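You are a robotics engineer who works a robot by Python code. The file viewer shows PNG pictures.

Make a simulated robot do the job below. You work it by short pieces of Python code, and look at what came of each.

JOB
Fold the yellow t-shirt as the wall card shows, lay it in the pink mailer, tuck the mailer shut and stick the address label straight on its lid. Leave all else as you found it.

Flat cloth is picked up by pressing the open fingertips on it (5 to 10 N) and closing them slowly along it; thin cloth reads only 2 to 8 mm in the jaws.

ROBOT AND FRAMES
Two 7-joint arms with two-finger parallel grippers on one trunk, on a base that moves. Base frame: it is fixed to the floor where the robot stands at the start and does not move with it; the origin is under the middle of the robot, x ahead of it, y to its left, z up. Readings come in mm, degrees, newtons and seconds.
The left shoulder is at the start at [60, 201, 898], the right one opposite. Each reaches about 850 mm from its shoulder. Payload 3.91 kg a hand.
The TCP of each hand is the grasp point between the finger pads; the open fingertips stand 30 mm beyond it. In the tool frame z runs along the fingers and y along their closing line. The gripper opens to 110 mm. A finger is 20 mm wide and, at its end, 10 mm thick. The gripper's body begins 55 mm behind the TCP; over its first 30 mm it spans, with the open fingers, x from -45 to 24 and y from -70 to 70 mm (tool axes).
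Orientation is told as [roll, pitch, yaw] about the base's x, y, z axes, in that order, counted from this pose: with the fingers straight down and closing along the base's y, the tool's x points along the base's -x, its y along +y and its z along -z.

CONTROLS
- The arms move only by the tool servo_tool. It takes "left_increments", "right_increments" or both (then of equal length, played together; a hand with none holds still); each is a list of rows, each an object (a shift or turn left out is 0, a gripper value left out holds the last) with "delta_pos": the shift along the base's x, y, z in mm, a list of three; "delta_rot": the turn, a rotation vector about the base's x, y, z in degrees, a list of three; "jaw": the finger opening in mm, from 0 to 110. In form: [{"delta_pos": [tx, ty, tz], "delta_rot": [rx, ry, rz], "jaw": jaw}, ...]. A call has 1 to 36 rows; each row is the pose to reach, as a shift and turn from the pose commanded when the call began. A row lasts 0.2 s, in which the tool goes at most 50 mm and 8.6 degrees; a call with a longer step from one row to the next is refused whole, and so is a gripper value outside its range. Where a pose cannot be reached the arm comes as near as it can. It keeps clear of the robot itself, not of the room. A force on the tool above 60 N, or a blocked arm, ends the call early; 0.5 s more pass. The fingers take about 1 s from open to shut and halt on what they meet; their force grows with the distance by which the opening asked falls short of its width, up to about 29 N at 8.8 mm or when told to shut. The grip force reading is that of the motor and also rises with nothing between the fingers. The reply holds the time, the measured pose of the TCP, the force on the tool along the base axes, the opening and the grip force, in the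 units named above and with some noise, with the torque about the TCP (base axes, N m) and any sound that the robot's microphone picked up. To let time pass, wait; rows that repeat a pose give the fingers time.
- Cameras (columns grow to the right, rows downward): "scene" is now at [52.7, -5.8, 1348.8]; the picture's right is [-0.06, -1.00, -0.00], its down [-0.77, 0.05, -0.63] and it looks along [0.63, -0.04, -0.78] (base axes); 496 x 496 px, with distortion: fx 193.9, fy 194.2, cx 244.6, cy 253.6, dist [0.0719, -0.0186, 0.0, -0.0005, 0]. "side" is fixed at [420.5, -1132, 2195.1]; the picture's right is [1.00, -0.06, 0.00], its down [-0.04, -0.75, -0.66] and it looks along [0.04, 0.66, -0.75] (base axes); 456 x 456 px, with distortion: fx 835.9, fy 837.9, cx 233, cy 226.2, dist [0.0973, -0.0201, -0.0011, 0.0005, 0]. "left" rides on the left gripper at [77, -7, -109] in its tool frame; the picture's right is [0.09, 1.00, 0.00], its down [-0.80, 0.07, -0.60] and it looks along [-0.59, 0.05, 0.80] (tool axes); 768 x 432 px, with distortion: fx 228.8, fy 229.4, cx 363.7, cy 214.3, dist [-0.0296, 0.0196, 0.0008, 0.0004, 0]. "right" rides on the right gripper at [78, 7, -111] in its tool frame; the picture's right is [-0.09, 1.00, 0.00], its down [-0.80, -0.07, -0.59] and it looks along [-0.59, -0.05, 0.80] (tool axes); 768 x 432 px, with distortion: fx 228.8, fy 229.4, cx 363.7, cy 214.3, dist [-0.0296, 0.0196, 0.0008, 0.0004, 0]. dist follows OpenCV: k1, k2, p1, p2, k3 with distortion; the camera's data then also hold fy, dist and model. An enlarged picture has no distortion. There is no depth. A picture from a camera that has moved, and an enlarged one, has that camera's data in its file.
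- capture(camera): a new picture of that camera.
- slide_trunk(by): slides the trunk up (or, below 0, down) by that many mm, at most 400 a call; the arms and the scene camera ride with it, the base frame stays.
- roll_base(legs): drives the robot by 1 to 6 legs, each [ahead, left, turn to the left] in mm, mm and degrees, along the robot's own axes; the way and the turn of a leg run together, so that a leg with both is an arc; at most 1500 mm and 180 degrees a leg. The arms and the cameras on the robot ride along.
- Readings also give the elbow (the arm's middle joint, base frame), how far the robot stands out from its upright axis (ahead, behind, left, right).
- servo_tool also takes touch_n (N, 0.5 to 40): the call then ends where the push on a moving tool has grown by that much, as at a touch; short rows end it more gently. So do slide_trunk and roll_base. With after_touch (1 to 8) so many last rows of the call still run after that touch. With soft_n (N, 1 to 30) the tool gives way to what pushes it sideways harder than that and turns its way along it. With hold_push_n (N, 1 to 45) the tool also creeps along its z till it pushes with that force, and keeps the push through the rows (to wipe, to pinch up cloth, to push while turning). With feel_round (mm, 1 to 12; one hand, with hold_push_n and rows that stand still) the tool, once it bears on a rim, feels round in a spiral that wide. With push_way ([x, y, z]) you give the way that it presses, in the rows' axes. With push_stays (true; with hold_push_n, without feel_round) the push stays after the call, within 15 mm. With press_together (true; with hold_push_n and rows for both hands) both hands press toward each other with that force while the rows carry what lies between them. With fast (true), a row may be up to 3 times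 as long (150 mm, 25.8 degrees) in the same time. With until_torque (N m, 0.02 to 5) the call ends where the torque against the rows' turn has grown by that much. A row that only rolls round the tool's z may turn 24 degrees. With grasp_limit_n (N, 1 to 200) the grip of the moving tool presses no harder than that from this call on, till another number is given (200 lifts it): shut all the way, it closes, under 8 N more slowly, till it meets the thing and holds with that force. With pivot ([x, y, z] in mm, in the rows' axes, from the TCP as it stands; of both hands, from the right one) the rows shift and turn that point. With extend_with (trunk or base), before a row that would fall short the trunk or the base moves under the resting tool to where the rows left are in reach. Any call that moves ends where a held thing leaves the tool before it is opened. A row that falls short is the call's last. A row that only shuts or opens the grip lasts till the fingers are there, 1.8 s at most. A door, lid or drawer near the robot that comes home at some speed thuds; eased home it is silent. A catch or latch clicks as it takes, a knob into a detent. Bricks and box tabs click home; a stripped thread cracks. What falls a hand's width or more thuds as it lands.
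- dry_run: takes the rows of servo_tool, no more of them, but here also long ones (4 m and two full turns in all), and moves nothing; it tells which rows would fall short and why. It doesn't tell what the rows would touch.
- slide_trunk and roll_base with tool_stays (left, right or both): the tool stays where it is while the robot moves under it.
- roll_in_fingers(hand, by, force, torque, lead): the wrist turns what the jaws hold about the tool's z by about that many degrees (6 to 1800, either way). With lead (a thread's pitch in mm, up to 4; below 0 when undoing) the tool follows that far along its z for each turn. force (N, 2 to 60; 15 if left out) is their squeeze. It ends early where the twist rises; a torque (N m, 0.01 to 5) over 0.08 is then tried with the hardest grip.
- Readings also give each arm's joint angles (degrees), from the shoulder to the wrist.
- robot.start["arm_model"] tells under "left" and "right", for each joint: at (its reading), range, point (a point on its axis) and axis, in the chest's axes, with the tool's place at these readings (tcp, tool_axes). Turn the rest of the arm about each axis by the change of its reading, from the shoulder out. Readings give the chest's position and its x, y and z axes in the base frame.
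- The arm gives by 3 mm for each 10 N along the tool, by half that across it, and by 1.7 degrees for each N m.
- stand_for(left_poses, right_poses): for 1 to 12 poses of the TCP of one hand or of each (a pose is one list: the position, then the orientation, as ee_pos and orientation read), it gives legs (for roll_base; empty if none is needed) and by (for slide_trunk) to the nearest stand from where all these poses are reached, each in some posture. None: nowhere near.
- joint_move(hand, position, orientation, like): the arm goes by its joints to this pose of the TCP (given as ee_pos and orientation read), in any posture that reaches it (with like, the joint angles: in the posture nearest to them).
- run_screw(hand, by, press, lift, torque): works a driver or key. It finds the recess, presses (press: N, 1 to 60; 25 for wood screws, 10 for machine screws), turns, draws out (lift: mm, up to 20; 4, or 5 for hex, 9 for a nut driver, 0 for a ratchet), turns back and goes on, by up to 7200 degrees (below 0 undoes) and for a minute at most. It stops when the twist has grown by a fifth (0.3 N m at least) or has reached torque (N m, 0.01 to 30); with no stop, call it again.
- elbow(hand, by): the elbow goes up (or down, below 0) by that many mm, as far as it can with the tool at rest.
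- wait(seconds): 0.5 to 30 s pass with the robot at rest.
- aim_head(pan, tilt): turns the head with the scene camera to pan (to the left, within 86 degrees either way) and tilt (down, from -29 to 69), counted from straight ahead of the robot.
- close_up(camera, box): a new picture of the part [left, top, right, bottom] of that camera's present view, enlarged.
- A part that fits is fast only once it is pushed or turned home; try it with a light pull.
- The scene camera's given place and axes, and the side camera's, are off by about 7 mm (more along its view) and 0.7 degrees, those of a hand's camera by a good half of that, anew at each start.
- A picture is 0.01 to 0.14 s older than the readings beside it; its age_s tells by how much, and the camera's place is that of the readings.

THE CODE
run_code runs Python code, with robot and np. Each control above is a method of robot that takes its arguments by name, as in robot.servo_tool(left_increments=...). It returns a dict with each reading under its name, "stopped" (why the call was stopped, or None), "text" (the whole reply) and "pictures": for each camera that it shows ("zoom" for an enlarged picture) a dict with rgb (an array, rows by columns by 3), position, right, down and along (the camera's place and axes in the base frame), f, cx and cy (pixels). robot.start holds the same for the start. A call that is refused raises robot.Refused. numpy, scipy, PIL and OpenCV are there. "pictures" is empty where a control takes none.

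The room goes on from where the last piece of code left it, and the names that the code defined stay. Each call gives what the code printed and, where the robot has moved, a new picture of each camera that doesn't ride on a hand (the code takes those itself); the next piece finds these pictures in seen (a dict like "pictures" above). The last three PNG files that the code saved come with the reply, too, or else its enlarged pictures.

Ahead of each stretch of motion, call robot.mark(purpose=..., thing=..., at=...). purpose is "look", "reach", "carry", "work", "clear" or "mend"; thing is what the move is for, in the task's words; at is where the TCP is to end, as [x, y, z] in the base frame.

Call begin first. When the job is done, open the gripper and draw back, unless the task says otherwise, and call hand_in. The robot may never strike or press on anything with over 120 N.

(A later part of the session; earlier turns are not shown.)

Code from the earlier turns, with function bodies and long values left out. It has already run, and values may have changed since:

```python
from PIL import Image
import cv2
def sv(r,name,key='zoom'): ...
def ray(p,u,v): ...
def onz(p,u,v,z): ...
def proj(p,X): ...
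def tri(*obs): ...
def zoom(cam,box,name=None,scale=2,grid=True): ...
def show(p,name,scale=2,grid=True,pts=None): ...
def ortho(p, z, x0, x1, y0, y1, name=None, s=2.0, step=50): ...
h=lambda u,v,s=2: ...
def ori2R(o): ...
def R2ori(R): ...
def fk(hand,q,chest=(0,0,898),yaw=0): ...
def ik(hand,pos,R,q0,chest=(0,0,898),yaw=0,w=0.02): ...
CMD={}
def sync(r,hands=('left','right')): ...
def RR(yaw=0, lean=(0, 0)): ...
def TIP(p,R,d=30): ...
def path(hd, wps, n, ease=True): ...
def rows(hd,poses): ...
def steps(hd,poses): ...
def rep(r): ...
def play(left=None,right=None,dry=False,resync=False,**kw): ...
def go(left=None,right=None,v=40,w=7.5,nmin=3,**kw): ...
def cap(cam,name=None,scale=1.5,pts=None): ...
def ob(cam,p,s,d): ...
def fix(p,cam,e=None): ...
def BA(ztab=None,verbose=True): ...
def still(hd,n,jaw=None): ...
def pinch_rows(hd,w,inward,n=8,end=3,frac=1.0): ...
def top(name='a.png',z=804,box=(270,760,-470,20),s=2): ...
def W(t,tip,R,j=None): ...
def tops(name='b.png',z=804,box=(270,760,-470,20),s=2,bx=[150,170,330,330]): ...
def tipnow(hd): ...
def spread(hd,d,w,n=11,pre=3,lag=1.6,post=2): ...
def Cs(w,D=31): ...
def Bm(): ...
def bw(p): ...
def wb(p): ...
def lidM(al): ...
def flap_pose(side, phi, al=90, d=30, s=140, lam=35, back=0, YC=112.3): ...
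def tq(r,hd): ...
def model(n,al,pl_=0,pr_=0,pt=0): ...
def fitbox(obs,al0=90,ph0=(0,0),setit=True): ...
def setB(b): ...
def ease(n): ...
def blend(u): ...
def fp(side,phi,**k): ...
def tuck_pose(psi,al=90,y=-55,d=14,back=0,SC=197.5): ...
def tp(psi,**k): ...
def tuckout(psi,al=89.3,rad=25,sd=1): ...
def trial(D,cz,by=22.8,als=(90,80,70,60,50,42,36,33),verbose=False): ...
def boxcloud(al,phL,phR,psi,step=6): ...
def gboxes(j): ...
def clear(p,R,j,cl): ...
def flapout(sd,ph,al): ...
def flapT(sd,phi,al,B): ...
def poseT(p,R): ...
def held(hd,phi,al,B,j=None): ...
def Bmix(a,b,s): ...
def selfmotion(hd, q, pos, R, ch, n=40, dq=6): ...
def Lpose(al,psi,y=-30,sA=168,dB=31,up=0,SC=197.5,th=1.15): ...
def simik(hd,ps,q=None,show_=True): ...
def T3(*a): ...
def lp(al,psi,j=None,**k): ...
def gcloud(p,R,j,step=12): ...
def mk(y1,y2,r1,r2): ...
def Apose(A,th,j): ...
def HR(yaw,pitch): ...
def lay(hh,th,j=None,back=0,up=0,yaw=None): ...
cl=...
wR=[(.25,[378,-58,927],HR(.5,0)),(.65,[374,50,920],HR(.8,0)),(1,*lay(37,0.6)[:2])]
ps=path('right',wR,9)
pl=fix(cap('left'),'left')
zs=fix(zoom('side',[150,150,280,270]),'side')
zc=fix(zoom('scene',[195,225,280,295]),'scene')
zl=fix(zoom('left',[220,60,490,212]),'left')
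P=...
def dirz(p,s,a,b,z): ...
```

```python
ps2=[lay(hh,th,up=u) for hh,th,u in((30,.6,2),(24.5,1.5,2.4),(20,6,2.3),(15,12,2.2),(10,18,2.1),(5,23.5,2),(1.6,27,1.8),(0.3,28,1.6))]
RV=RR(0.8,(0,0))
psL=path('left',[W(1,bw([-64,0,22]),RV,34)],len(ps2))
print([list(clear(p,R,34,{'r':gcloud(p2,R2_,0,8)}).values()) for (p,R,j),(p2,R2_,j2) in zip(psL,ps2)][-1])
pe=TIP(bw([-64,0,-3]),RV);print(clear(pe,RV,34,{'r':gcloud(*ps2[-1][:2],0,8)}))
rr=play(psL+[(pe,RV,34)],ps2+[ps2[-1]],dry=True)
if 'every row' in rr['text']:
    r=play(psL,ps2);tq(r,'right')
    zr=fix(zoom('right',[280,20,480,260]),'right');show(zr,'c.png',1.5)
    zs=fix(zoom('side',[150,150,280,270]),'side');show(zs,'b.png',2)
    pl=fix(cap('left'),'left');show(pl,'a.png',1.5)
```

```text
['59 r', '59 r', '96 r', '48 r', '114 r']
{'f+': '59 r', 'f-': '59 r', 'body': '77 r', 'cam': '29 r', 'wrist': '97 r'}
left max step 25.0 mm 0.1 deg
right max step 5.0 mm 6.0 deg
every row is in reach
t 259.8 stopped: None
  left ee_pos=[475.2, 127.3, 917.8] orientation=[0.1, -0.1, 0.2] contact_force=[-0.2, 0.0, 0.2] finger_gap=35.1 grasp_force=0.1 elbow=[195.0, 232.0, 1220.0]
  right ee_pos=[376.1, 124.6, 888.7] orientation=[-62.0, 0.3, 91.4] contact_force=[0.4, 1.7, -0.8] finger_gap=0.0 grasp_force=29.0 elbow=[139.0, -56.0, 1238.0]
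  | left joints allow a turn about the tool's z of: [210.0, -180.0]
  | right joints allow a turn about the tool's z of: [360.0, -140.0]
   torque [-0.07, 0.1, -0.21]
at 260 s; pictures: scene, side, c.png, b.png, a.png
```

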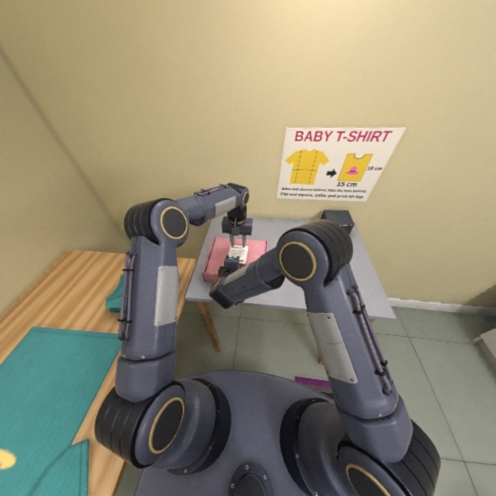

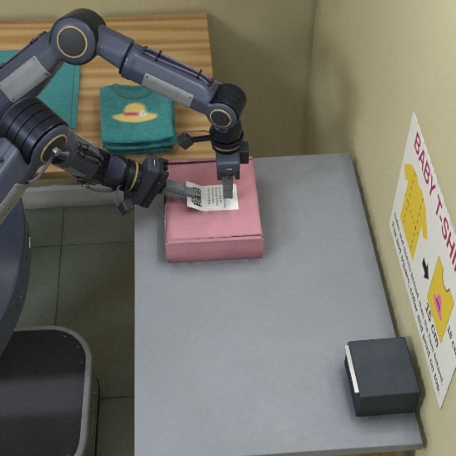

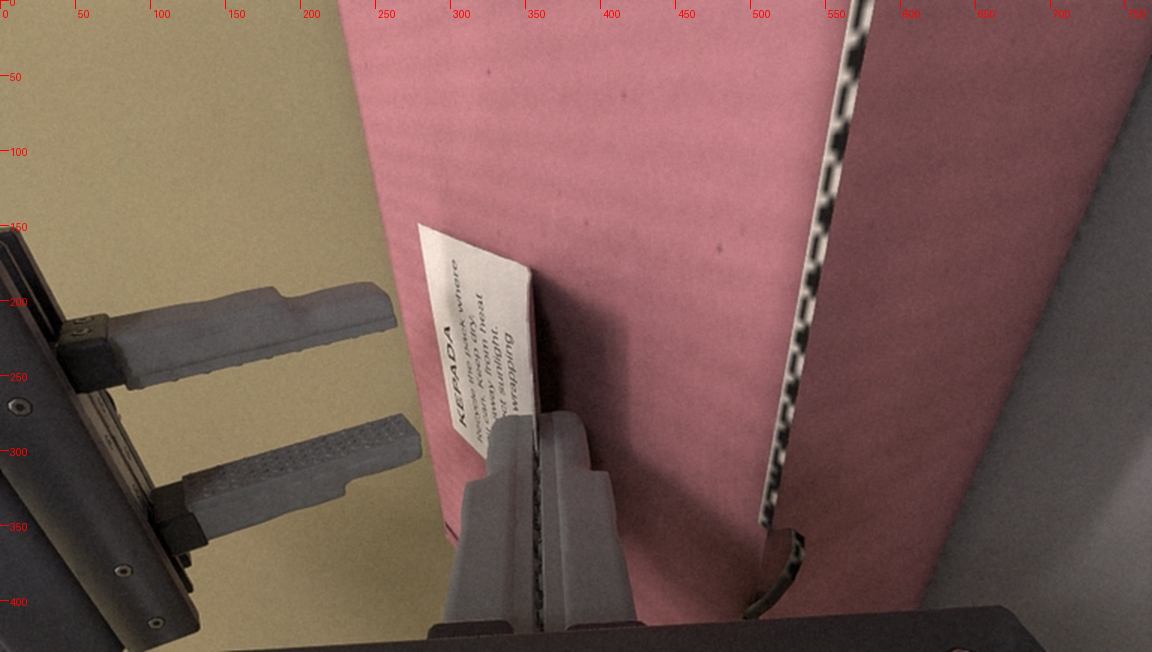

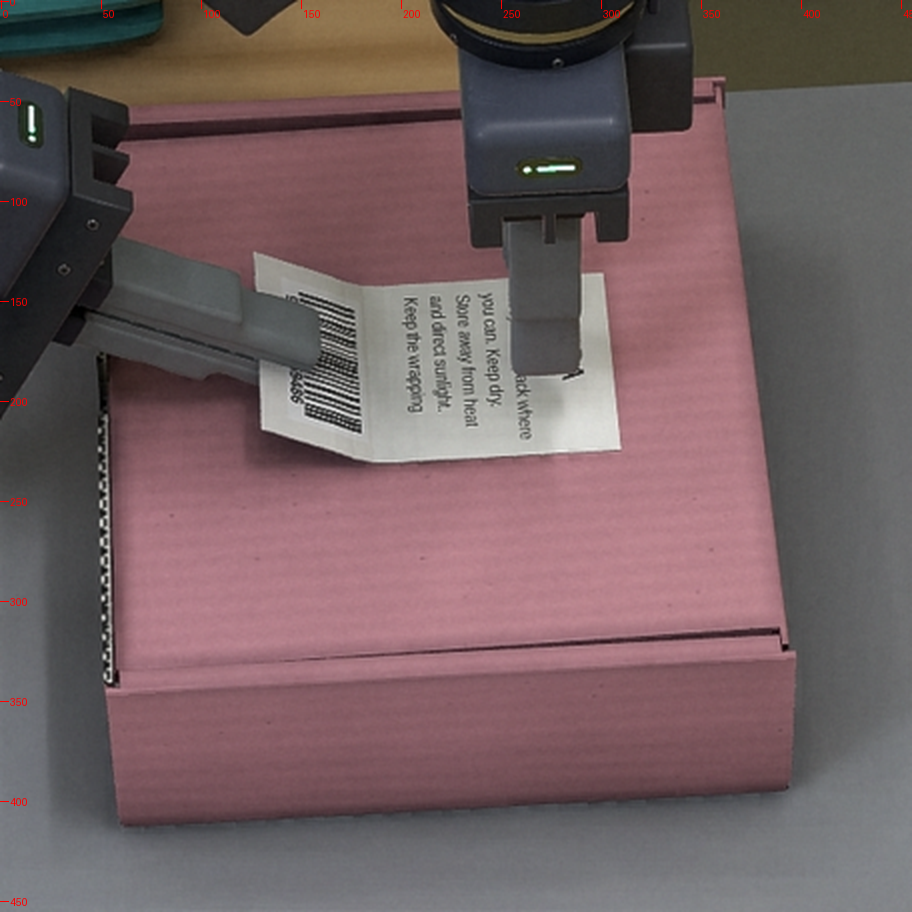

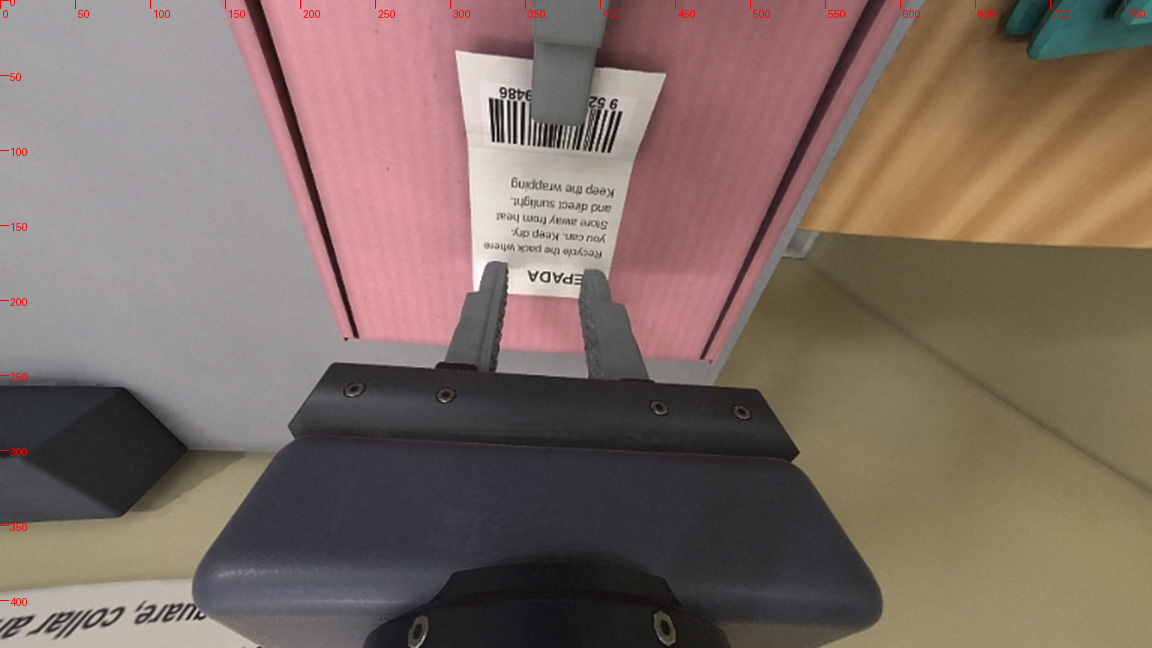

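```python
robot.mark(purpose='work',thing='address label',at=[float(x) for x in TIP(bw([-64,0,-1]),RV)])
ps=[(TIP(bw([-64,0,z_]),RV),RV,None) for z_ in(14,7,3,1,-0.5,-2,-3.5,-5,-6.5)]
r=play(left=ps,touch_n=7);tq(r,'left');print(wb(np.array(r['left_ee_pos'])-[0,0,30]))
zs=fix(zoom('side',[150,150,280,270]),'side');show(zs,'b.png',2)
```

```text
t 262.6 stopped: stopped in row 9 (left hand): the force on the tool changed by as much as was asked; the commanded pose now lies on the row's line, as far along as the tool got
  left ee_pos=[475.6, 127.0, 895.4] orientation=[0.0, 0.0, 0.2] contact_force=[-0.1, 0.3, 0.5] finger_gap=35.1 grasp_force=0.0 elbow=[200.0, 232.1, 1212.0]
  right ee_pos=[376.3, 124.1, 889.2] orientation=[-62.1, 0.2, 91.4] contact_force=[0.9, 1.8, 0.1] finger_gap=0.0 grasp_force=28.7 elbow=[139.0, -56.0, 1238.0]
  | left joints allow a turn about the tool's z of: [210.0, -180.0]
  | stopped in row 9 (left hand): the force on the tool changed by as much as was asked; the commanded pose now lies on the row's line, as far along as the tool got
   torque [-0.04, 0.0, 0.02]
[-64.4   2.1   0.9]
at 263 s; pictures: scene, side, b.png
```

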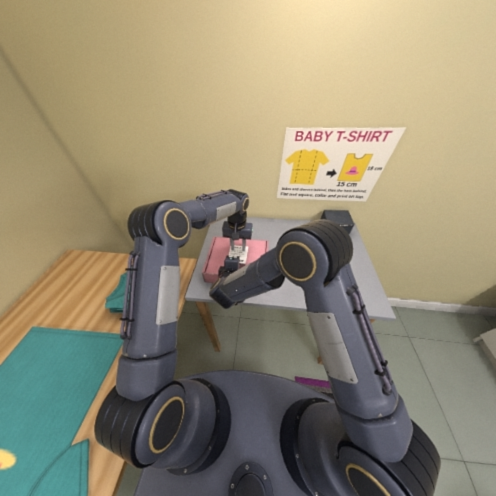

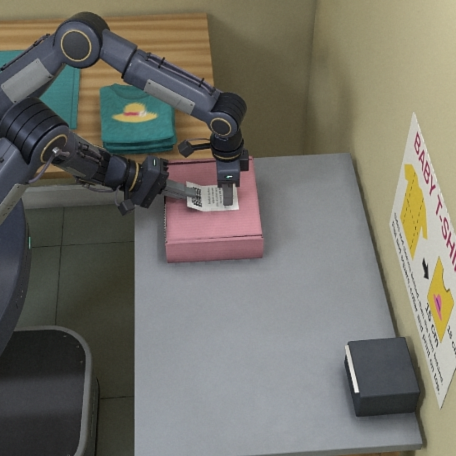

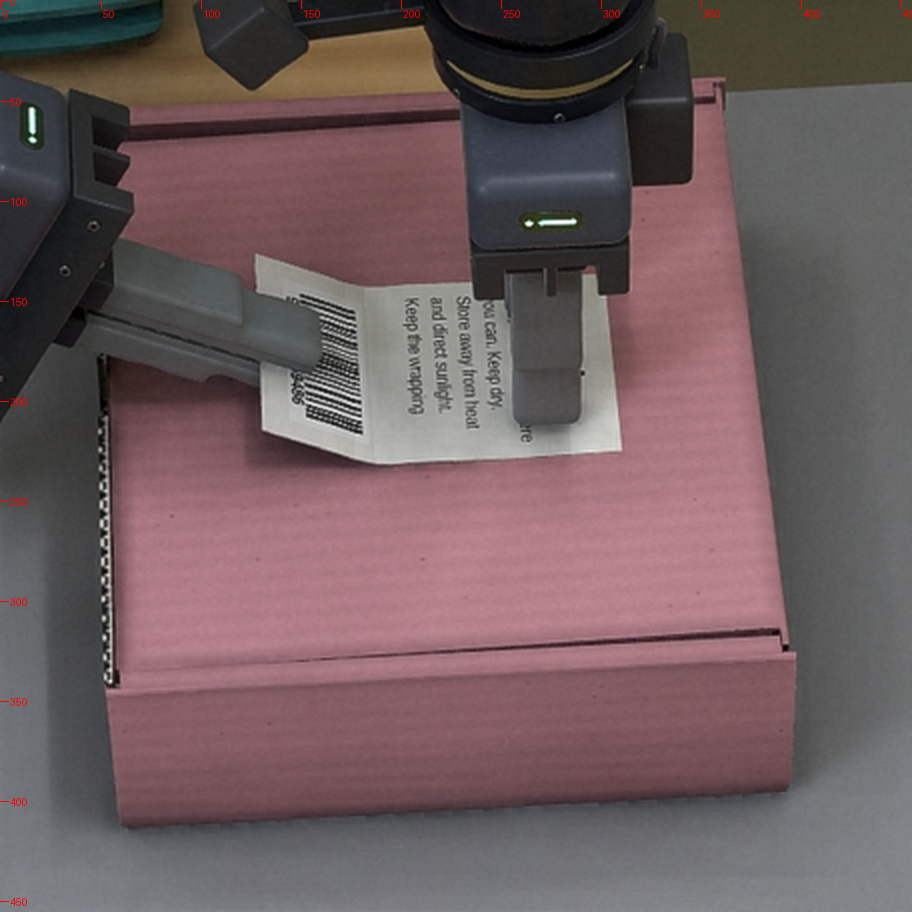

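```python
p0,Rq=CMD['right'];pl0,Rl=CMD['left']
up=-Rq[:,1];print(up)
Rr=[(p0,Rq,0),(p0+up*1.0,Rq,12),(p0+up*4,Rq,14),(p0+up*6.5,Rq,14),(p0+up*6.5+[-9,0,1],Rq,14),(p0+up*6.5+[-22,0,4],Rq,16),(p0+up*6.5+[-40,0,12],Rq,20)]
L=[(pl0+[0,0,-2.2],Rl,None)]+[(pl0+[0,0,-3.4],Rl,None)]*6
robot.mark(purpose='clear',thing='address label',at=[float(x) for x in Rr[-1][0]])
r=play(L,Rr);tq(r,'left')
zr=fix(zoom('right',[280,20,480,260]),'right');show(zr,'c.png',1.5)
zs=fix(zoom('side',[150,150,280,270]),'side');show(zs,'b.png',2)
pl=fix(cap('left'),'left');show(pl,'a.png',1.5)
```

```text
[0.5 0.  0.9]
!! off left 3.1
t 264.6 stopped: None
  left ee_pos=[475.1, 126.8, 895.1] orientation=[0.0, -0.2, 0.2] contact_force=[-1.4, 0.2, 5.9] finger_gap=35.1 grasp_force=0.0 elbow=[200.0, 232.1, 1212.0]
  right ee_pos=[339.0, 123.9, 907.0] orientation=[-62.0, 0.3, 91.4] contact_force=[0.5, 1.8, 0.1] finger_gap=20.3 grasp_force=0.0 elbow=[119.0, -58.0, 1258.0]
  | left joints allow a turn about the tool's z of: [210.0, -170.0]
  | right joints allow a turn about the tool's z of: [360.0, -50.0]
   torque [-0.05, -0.03, 0.01]
at 265 s; pictures: scene, side, c.png, b.png, a.png
```

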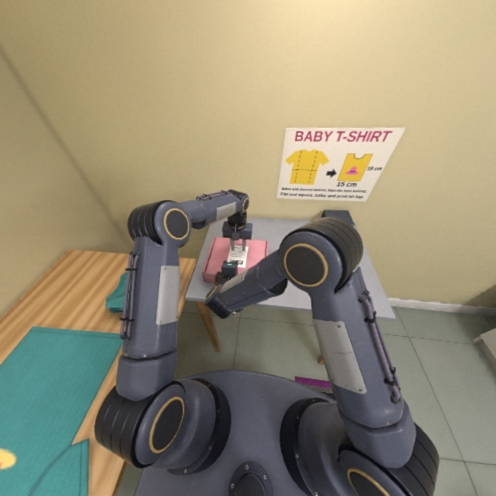

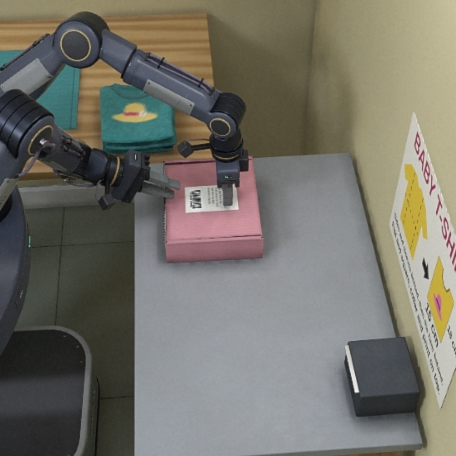

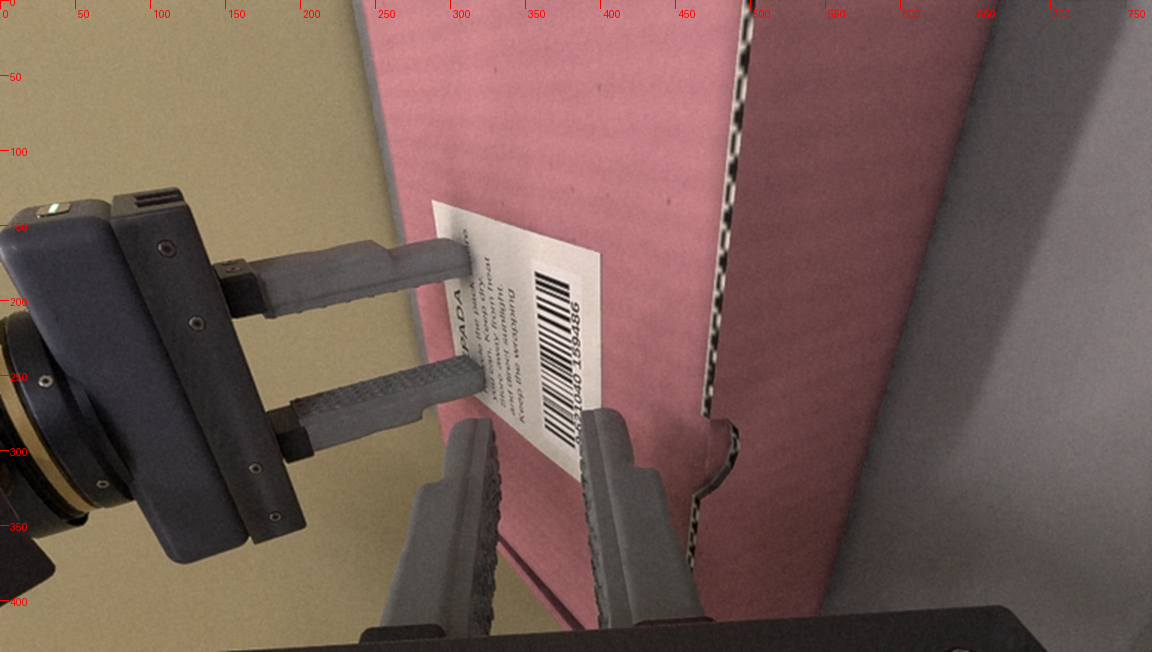

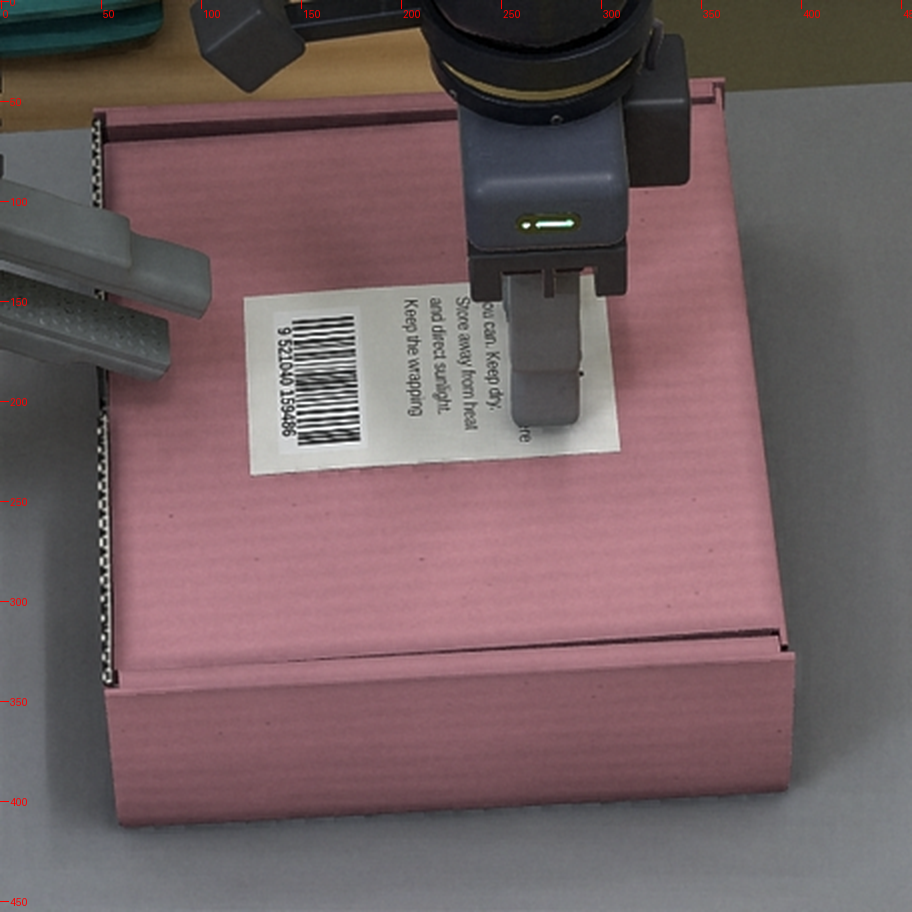

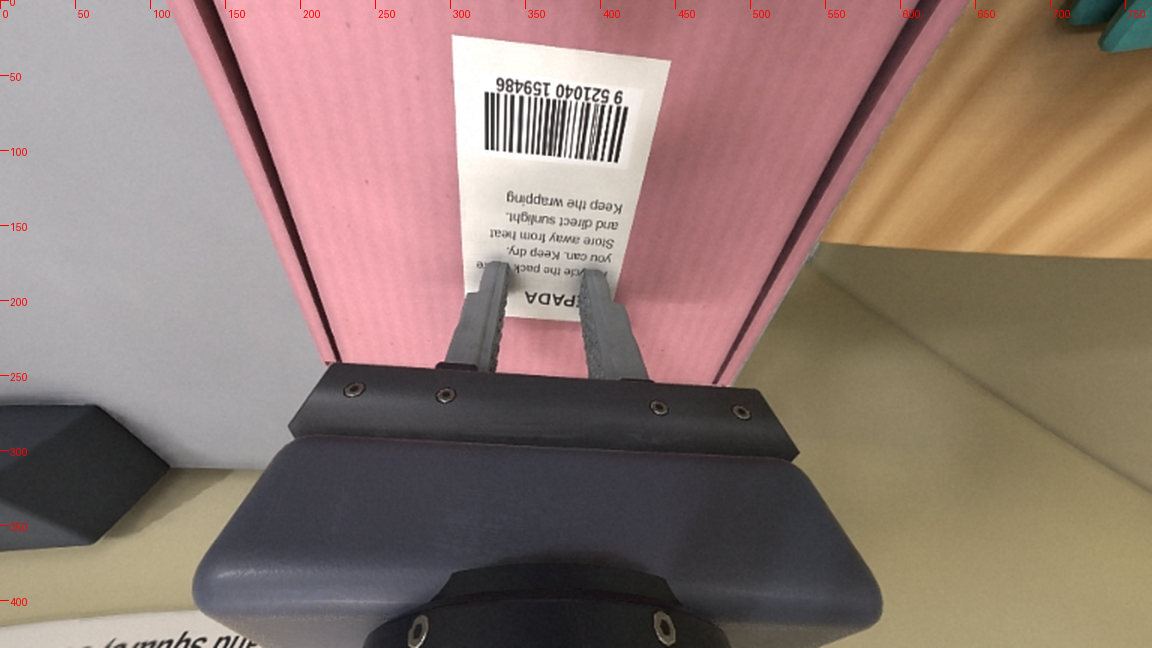

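```python
pl0,Rl=CMD['left'];ex=Bm()[:,0]
def lpz(dx,dz): return (pl0+ex*dx+[0,-1,dz],Rl,None)
L=[(pl0+[0,0,-1.3],Rl,None)]*2+[(pl0+[0,0,7],Rl,None),lpz(-18,13),lpz(-36,8),lpz(-36,1.5),lpz(-36,-2.1),lpz(-36,-2.1),lpz(-36,-2.1),lpz(-36,6),lpz(-56,12),lpz(-76,7),lpz(-76,.5),lpz(-76,-3),lpz(-76,-3),lpz(-76,-3)]
RE=ori2R([-35,0,80])
wR=[W(.25,tipnow('right')+[-15,-45,35],CMD['right'][1],35),W(1,[345,-225,985],RE,80)]
Rr=path('right',wR,len(L));print(steps('right',Rr))
print([min(float(v.split()[0]) for v in clear(p,R,35,{'r':gcloud(p2,R2_,j2,10)}).values()) for (p,R,j),(p2,R2_,j2) in zip(L,Rr)])
print([min(float(v.split()[0]) for v in clear(p2,R2_,j2,{k:cl[k] for k in('lid','rim','table')}).values()) for (p2,R2_,j2) in Rr])
o=simik('right',Rr,show_=False);print([np.round(a[0]).tolist() for a in o[::3]])
rr=play(L,Rr,dry=True)
if 'every row' in rr['text']:
    robot.mark(purpose='work',thing='address label',at=[float(x) for x in L[-1][0]])
    r=play(L,Rr);tq(r,'left')
    zs=fix(zoom('side',[150,150,280,270]),'side');show(zs,'b.png',2)
```

```text
(np.float64(31.659074893738968), np.float64(3.025377175610304))
[54.0, 48.0, 50.0, 38.0, 26.0, 40.0, 52.0, 69.0, 92.0, 115.0, 128.0, 151.0, 180.0, 207.0, 231.0, 252.0]
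[18.0, 24.0, 29.0, 35.0, 41.0, 47.0, 53.0, 60.0, 67.0, 83.0, 105.0, 131.0, 156.0, 170.0, 186.0, 201.0]
[[-47.0, 57.0, 5.0, 107.0, 67.0, -61.0, -130.0], [-47.0, 50.0, 5.0, 114.0, 67.0, -60.0, -130.0], [-42.0, 39.0, 5.0, 119.0, 74.0, -53.0, -139.0], [-33.0, 25.0, 3.0, 123.0, 86.0, -43.0, -157.0], [-7.0, 14.0, 18.0, 127.0, 90.0, -40.0, -170.0], [-77.0, 48.0, -98.0, 119.0, 58.0, 34.0, -132.0]]
left max step 20.9 mm 0.0 deg
right max step 31.7 mm 3.0 deg
right hand would fall short: row 13, 14, 15, 16 (row 13: joint 7 at its end (1 is at the shoulder); short by 31.0 mm and 4.0 degrees; another posture of the arm reaches the last pose; with extend_with the robot looks for a place from which the rows are in reach)
at 265 s; pictures: scene, side
```

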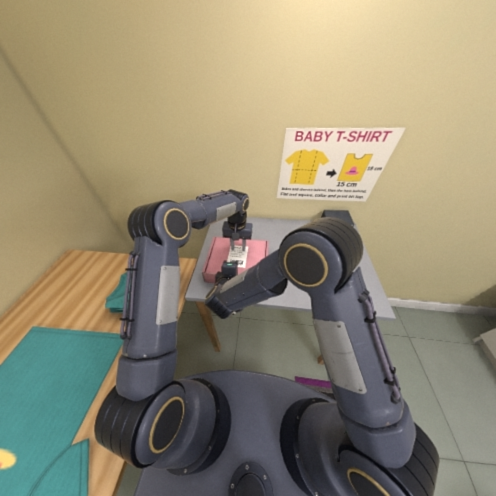

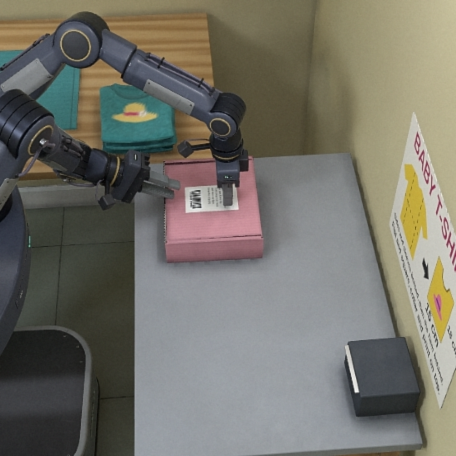

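```python
wR=[W(.25,tipnow('right')+[-12,-55,30],CMD['right'][1],35),W(1,[395,-205,975],HR(0,26),80)]
Rr=path('right',wR,len(L));print(steps('right',Rr))
print([min(float(v.split()[0]) for v in clear(p,R,35,{'r':gcloud(p2,R2_,j2,10)}).values()) for (p,R,j),(p2,R2_,j2) in zip(L,Rr)])
print([min(float(v.split()[0]) for v in clear(p2,R2_,j2,{k:cl[k] for k in('lid','rim','table')}).values()) for (p2,R2_,j2) in Rr])
rr=play(L,Rr,dry=True)
if 'every row' in rr['text']:
    robot.mark(purpose='work',thing='address label',at=[float(x) for x in L[-1][0]])
    r=play(L,Rr);tq(r,'left')
    zs=fix(zoom('side',[150,150,280,270]),'side');show(zs,'b.png',2)
```

```text
(np.float64(28.17293621744217), np.float64(0.17261242482854453))
[54.0, 49.0, 51.0, 42.0, 37.0, 49.0, 58.0, 75.0, 96.0, 119.0, 138.0, 150.0, 174.0, 196.0, 216.0, 233.0]
[17.0, 22.0, 27.0, 31.0, 36.0, 40.0, 45.0, 49.0, 57.0, 74.0, 96.0, 120.0, 136.0, 148.0, 161.0, 173.0]
left max step 20.9 mm 0.0 deg
right max step 28.2 mm 0.2 deg
every row is in reach
!! off left 4.3
t 268.8 stopped: None
  left ee_pos=[398.9, 124.1, 893.2] orientation=[0.1, -0.3, 0.3] contact_force=[-0.6, 1.4, 8.8] finger_gap=35.1 grasp_force=0.1 elbow=[158.0, 247.0, 1260.0]
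  right ee_pos=[367.8, -205.0, 988.2] orientation=[-63.4, 0.3, 90.5] contact_force=[0.5, 1.8, -0.2] finger_gap=80.7 grasp_force=0.0 elbow=[15.0, -290.0, 1330.0]
  | left joints allow a turn about the tool's z of: [220.0, -200.0]
  | right joints allow a turn about the tool's z of: [360.0, -200.0]
   torque [0.0, -0.06, -0.01]
at 269 s; pictures: scene, side, b.png
```

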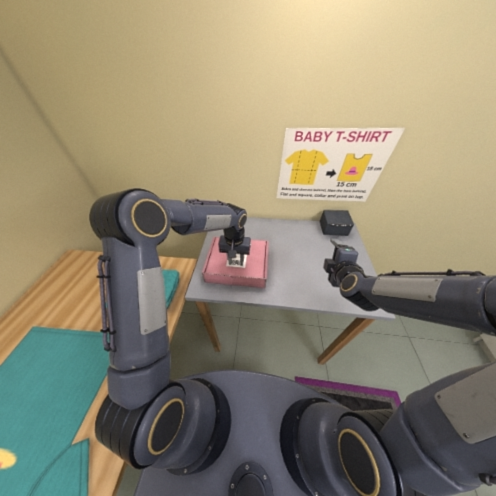

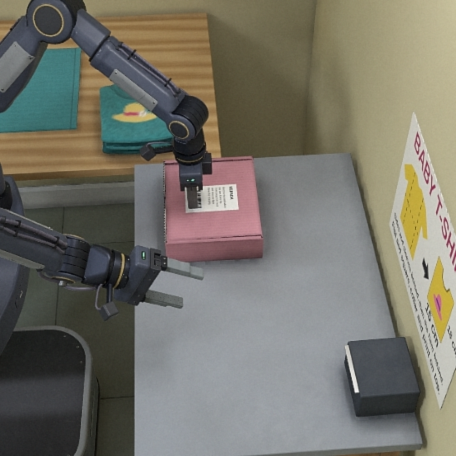

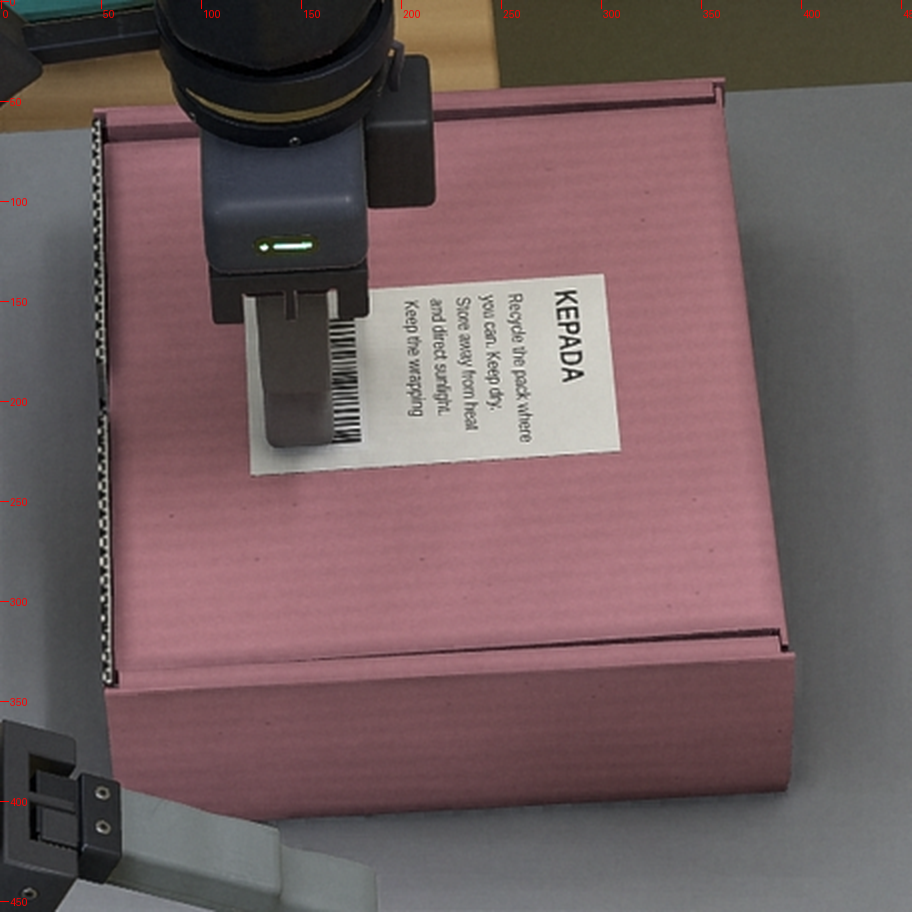

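```python
tl=tipnow('left');Rl=CMD['left'][1]
wL=[W(.25,tl+[0,0,30],Rl,40),W(1,[365,215,1000],RR(0,(-12,0)),80)]
robot.mark(purpose='clear',thing='address label',at=[float(x) for x in wL[-1][1]])
rr=go(left=wL,v=30,nmin=7,dry=True)
if 'every row' in rr['text']:
    r=go(left=wL,v=30,nmin=7)
    zs=fix(zoom('side',[150,150,280,270]),'side');show(zs,'b.png',2)
    zc=fix(zoom('scene',[195,225,280,298]),'scene');show(zc,'a.png',1.8)
    pl=fix(cap('left'),'left');ortho(pl,863.5,320,560,-20,270,'c.png',3)
```

```text
rows 9
left max step 28.2 mm 2.2 deg
every row is in reach
t 271.0 stopped: None
  left ee_pos=[357.9, 214.4, 1029.2] orientation=[0.2, -12.1, 0.4] contact_force=[-0.3, -0.3, -0.1] finger_gap=80.0 grasp_force=0.1 elbow=[30.0, 303.0, 1325.0]
  right ee_pos=[367.8, -205.0, 988.6] orientation=[-63.3, 0.4, 90.5] contact_force=[0.5, 1.9, -0.1] finger_gap=80.7 grasp_force=0.0 elbow=[15.0, -291.0, 1330.0]
  | left joints allow a turn about the tool's z of: [200.0, -160.0]
at 271 s; pictures: scene, side, b.png, a.png, c.png
```

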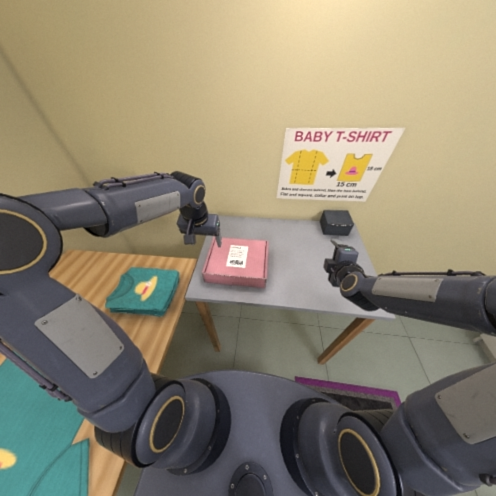

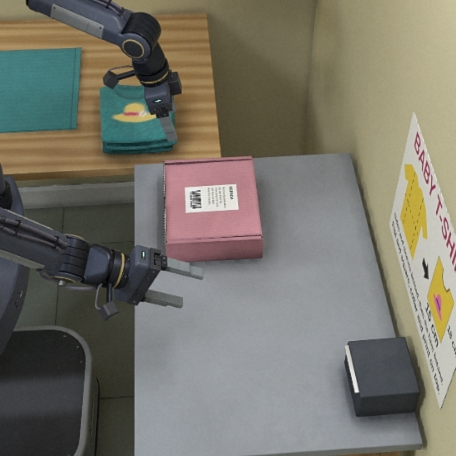

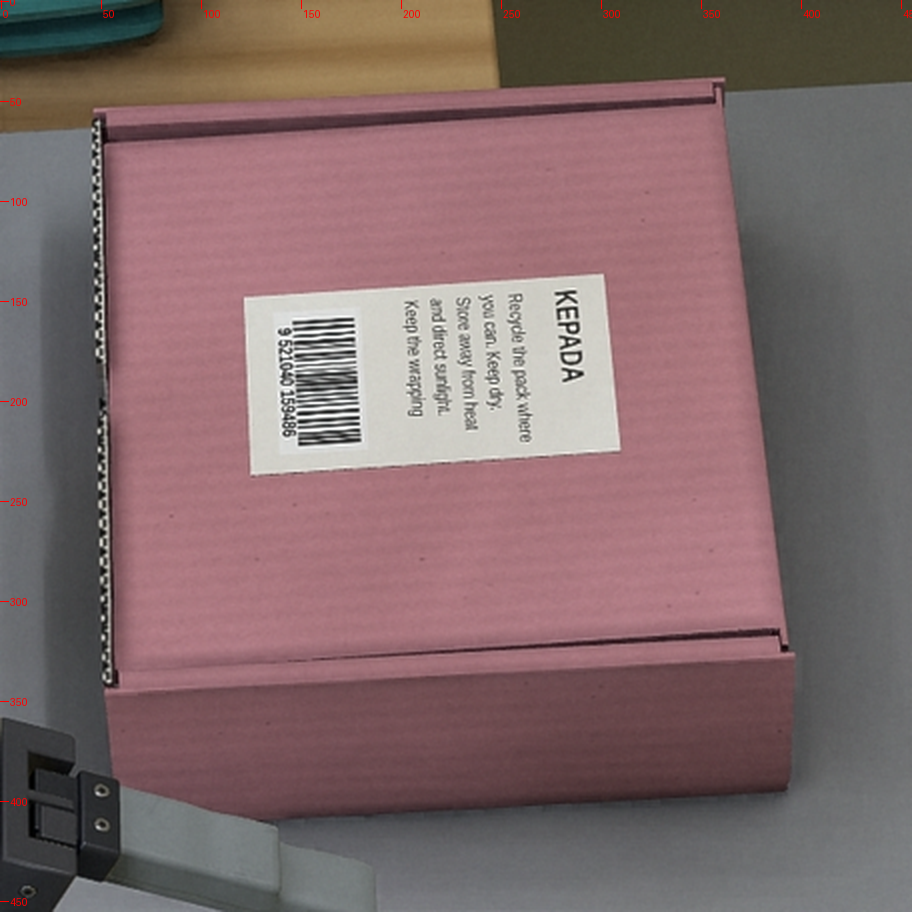

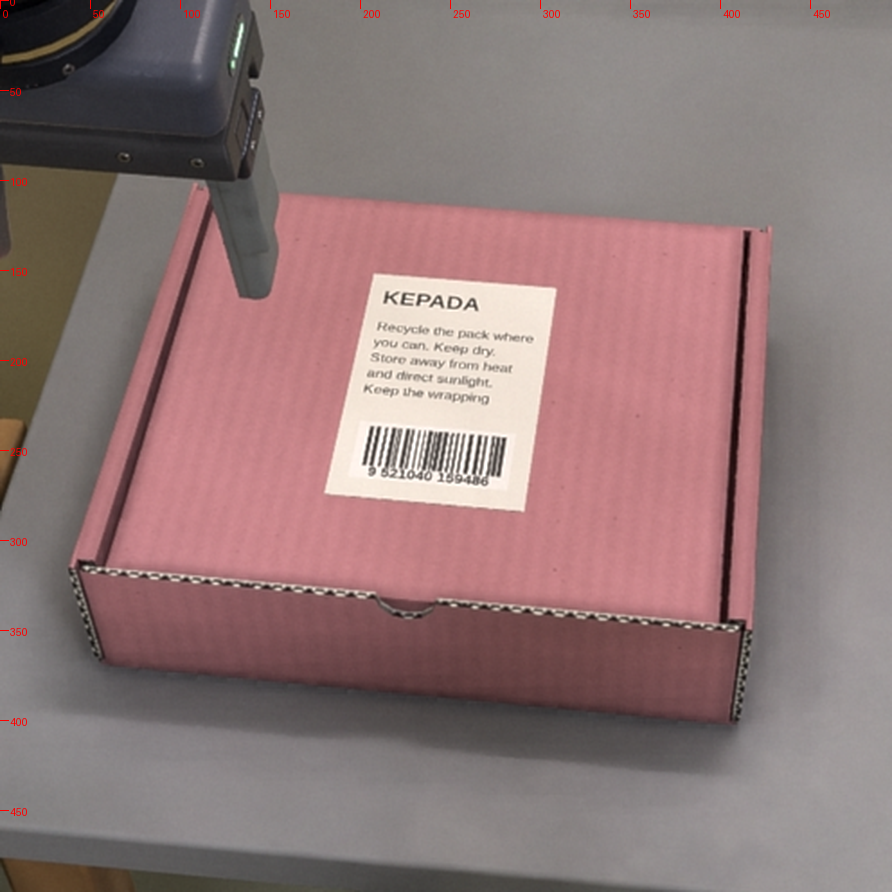

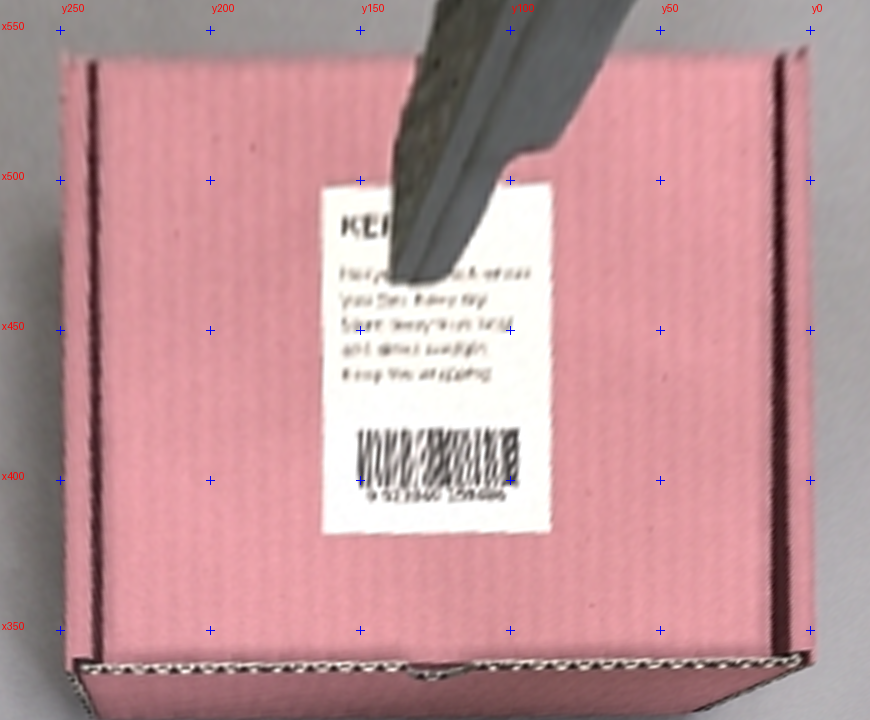

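```python
r=robot.wait(seconds=4);rep(r)
zs2=fix(zoom('side',[150,150,280,270]),'side')
print('picture change',np.abs(cv2.GaussianBlur(np.asarray(zs2['rgb']).astype(float),(5,5),0)-cv2.GaussianBlur(np.asarray(zs['rgb']).astype(float),(5,5),0))[30:400,40:400].max())
Q={nm:T3((zs,2,*a),(zc,1.8,*b)) for nm,(a,b) in {'nl':((244,297),(324,493)),'nr':((251,475),(525,511)),'fl':((603,274),(373,274)),'fr':((621,451),(556,288)),'FL':((93,109),(69,567)),'FR':((104,692),(753,629)),'BL':((725,78),(194,184)),'BR':((794,653),(773,227))}.items()}
def ang(a,b,c,d_):
    d=(Q[c]+Q[d_]-Q[a]-Q[b])/2;e=(Q[a]+Q[c]-Q[b]-Q[d_])/2;return np.degrees(np.arctan2(d[1],d[0])),np.degrees(np.arctan2(-e[0],e[1])),(Q[a]+Q[b]+Q[c]+Q[d_])/4
print('label',ang('nl','nr','fl','fr'));print('box',ang('FL','FR','BL','BR'));print({k:round(float(v[2]),1) for k,v in Q.items()})
a=np.asarray(robot.start['pictures']['side']['rgb']).astype(np.uint8);b=np.asarray(cap('side')['rgb']).astype(np.uint8)
Image.fromarray(np.hstack([a,b])).resize((1368,684),Image.LANCZOS).save('a.png')
```

```text
t 275.0 stopped: None
  left ee_pos=[358.1, 214.0, 1029.3] orientation=[0.3, -12.0, 0.5] contact_force=[-0.1, 0.1, 0.0] finger_gap=80.0 grasp_force=0.1 elbow=[30.0, 303.0, 1325.0]
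  right ee_pos=[367.8, -204.9, 988.6] orientation=[-63.3, 0.4, 90.5] contact_force=[0.5, 1.8, -0.3] finger_gap=80.7 grasp_force=0.0 elbow=[15.0, -291.0, 1330.0]
picture change 28.6171875
label (np.float64(0.7796573900631896), np.float64(0.6003267355177179), array([440. , 124.2, 862.7]))
box (np.float64(0.8083032710588396), np.float64(0.5400765905337573), array([439.6, 123.9, 864.3]))
{'nl': 861.6, 'nr': 861.9, 'fl': 863.6, 'fr': 863.6, 'FL': 864.3, 'FR': 865.4, 'BL': 863.0, 'BR': 864.5}
at 275 s; pictures: scene, side, a.png
```

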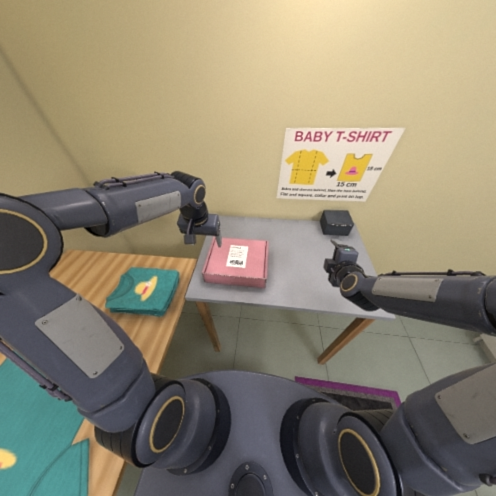

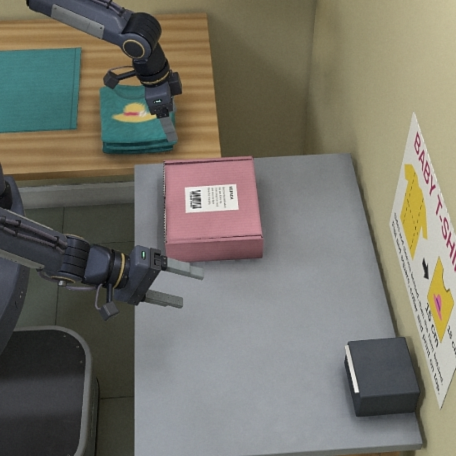

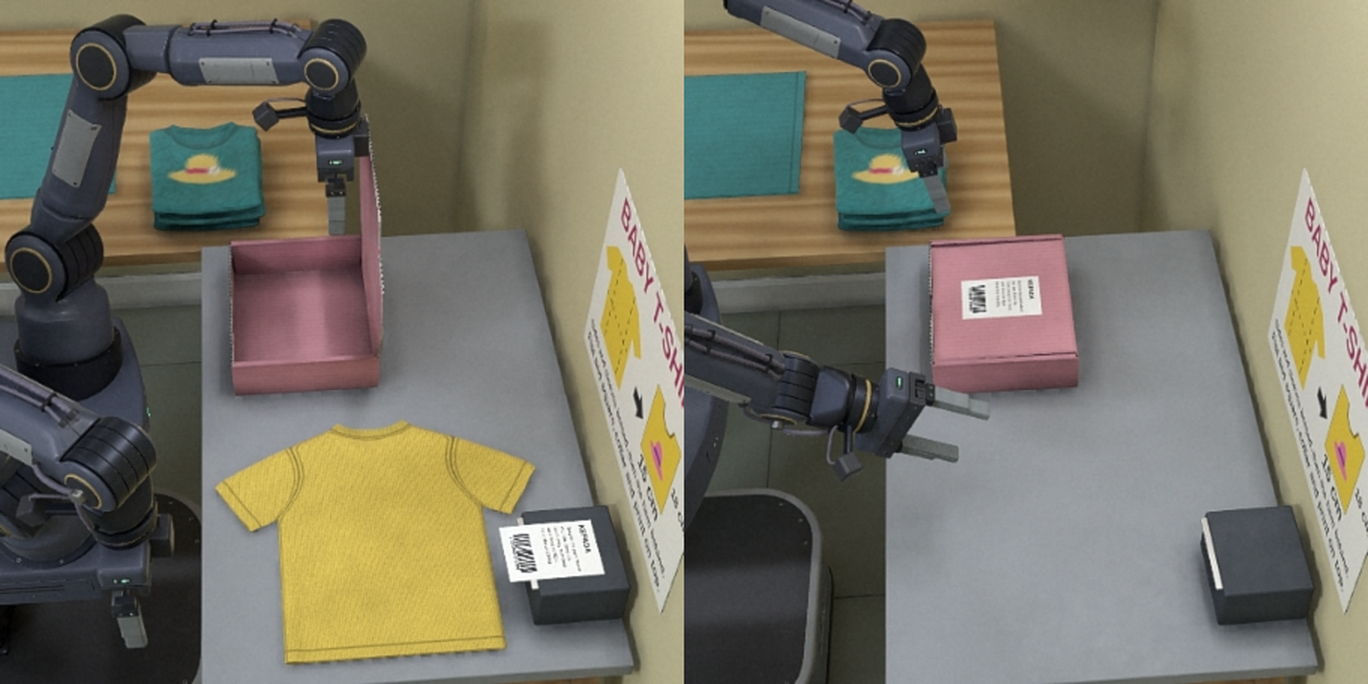

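```python
D=np.abs(cv2.GaussianBlur(np.asarray(zs2['rgb']).astype(float),(5,5),0)-cv2.GaussianBlur(np.asarray(zs['rgb']).astype(float),(5,5),0)).max(2)
print(np.unravel_index(D[30:400,40:400].argmax(),(370,360)),D[30:352,40:400].max())
show(zs2,'b.png',2)
```

```text
(np.int64(368), np.int64(11)) 4.7734375
at 275 s; pictures: b.png
```

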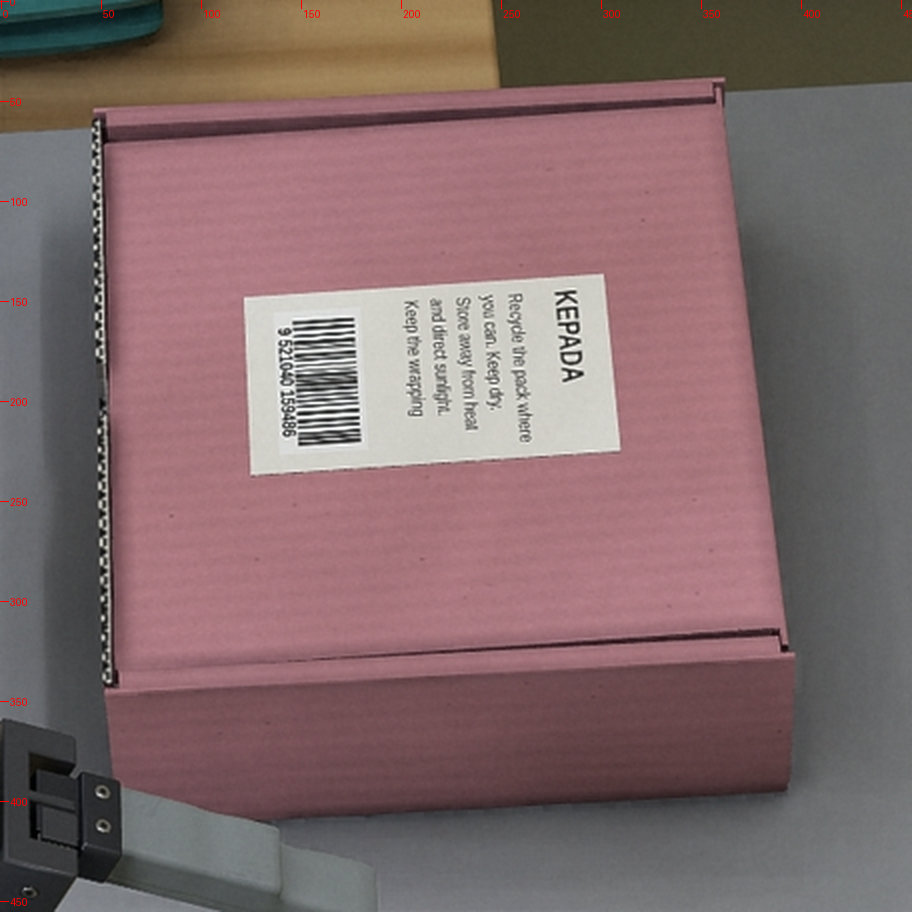

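Request:
hand_in()

```text
Handed in.
```

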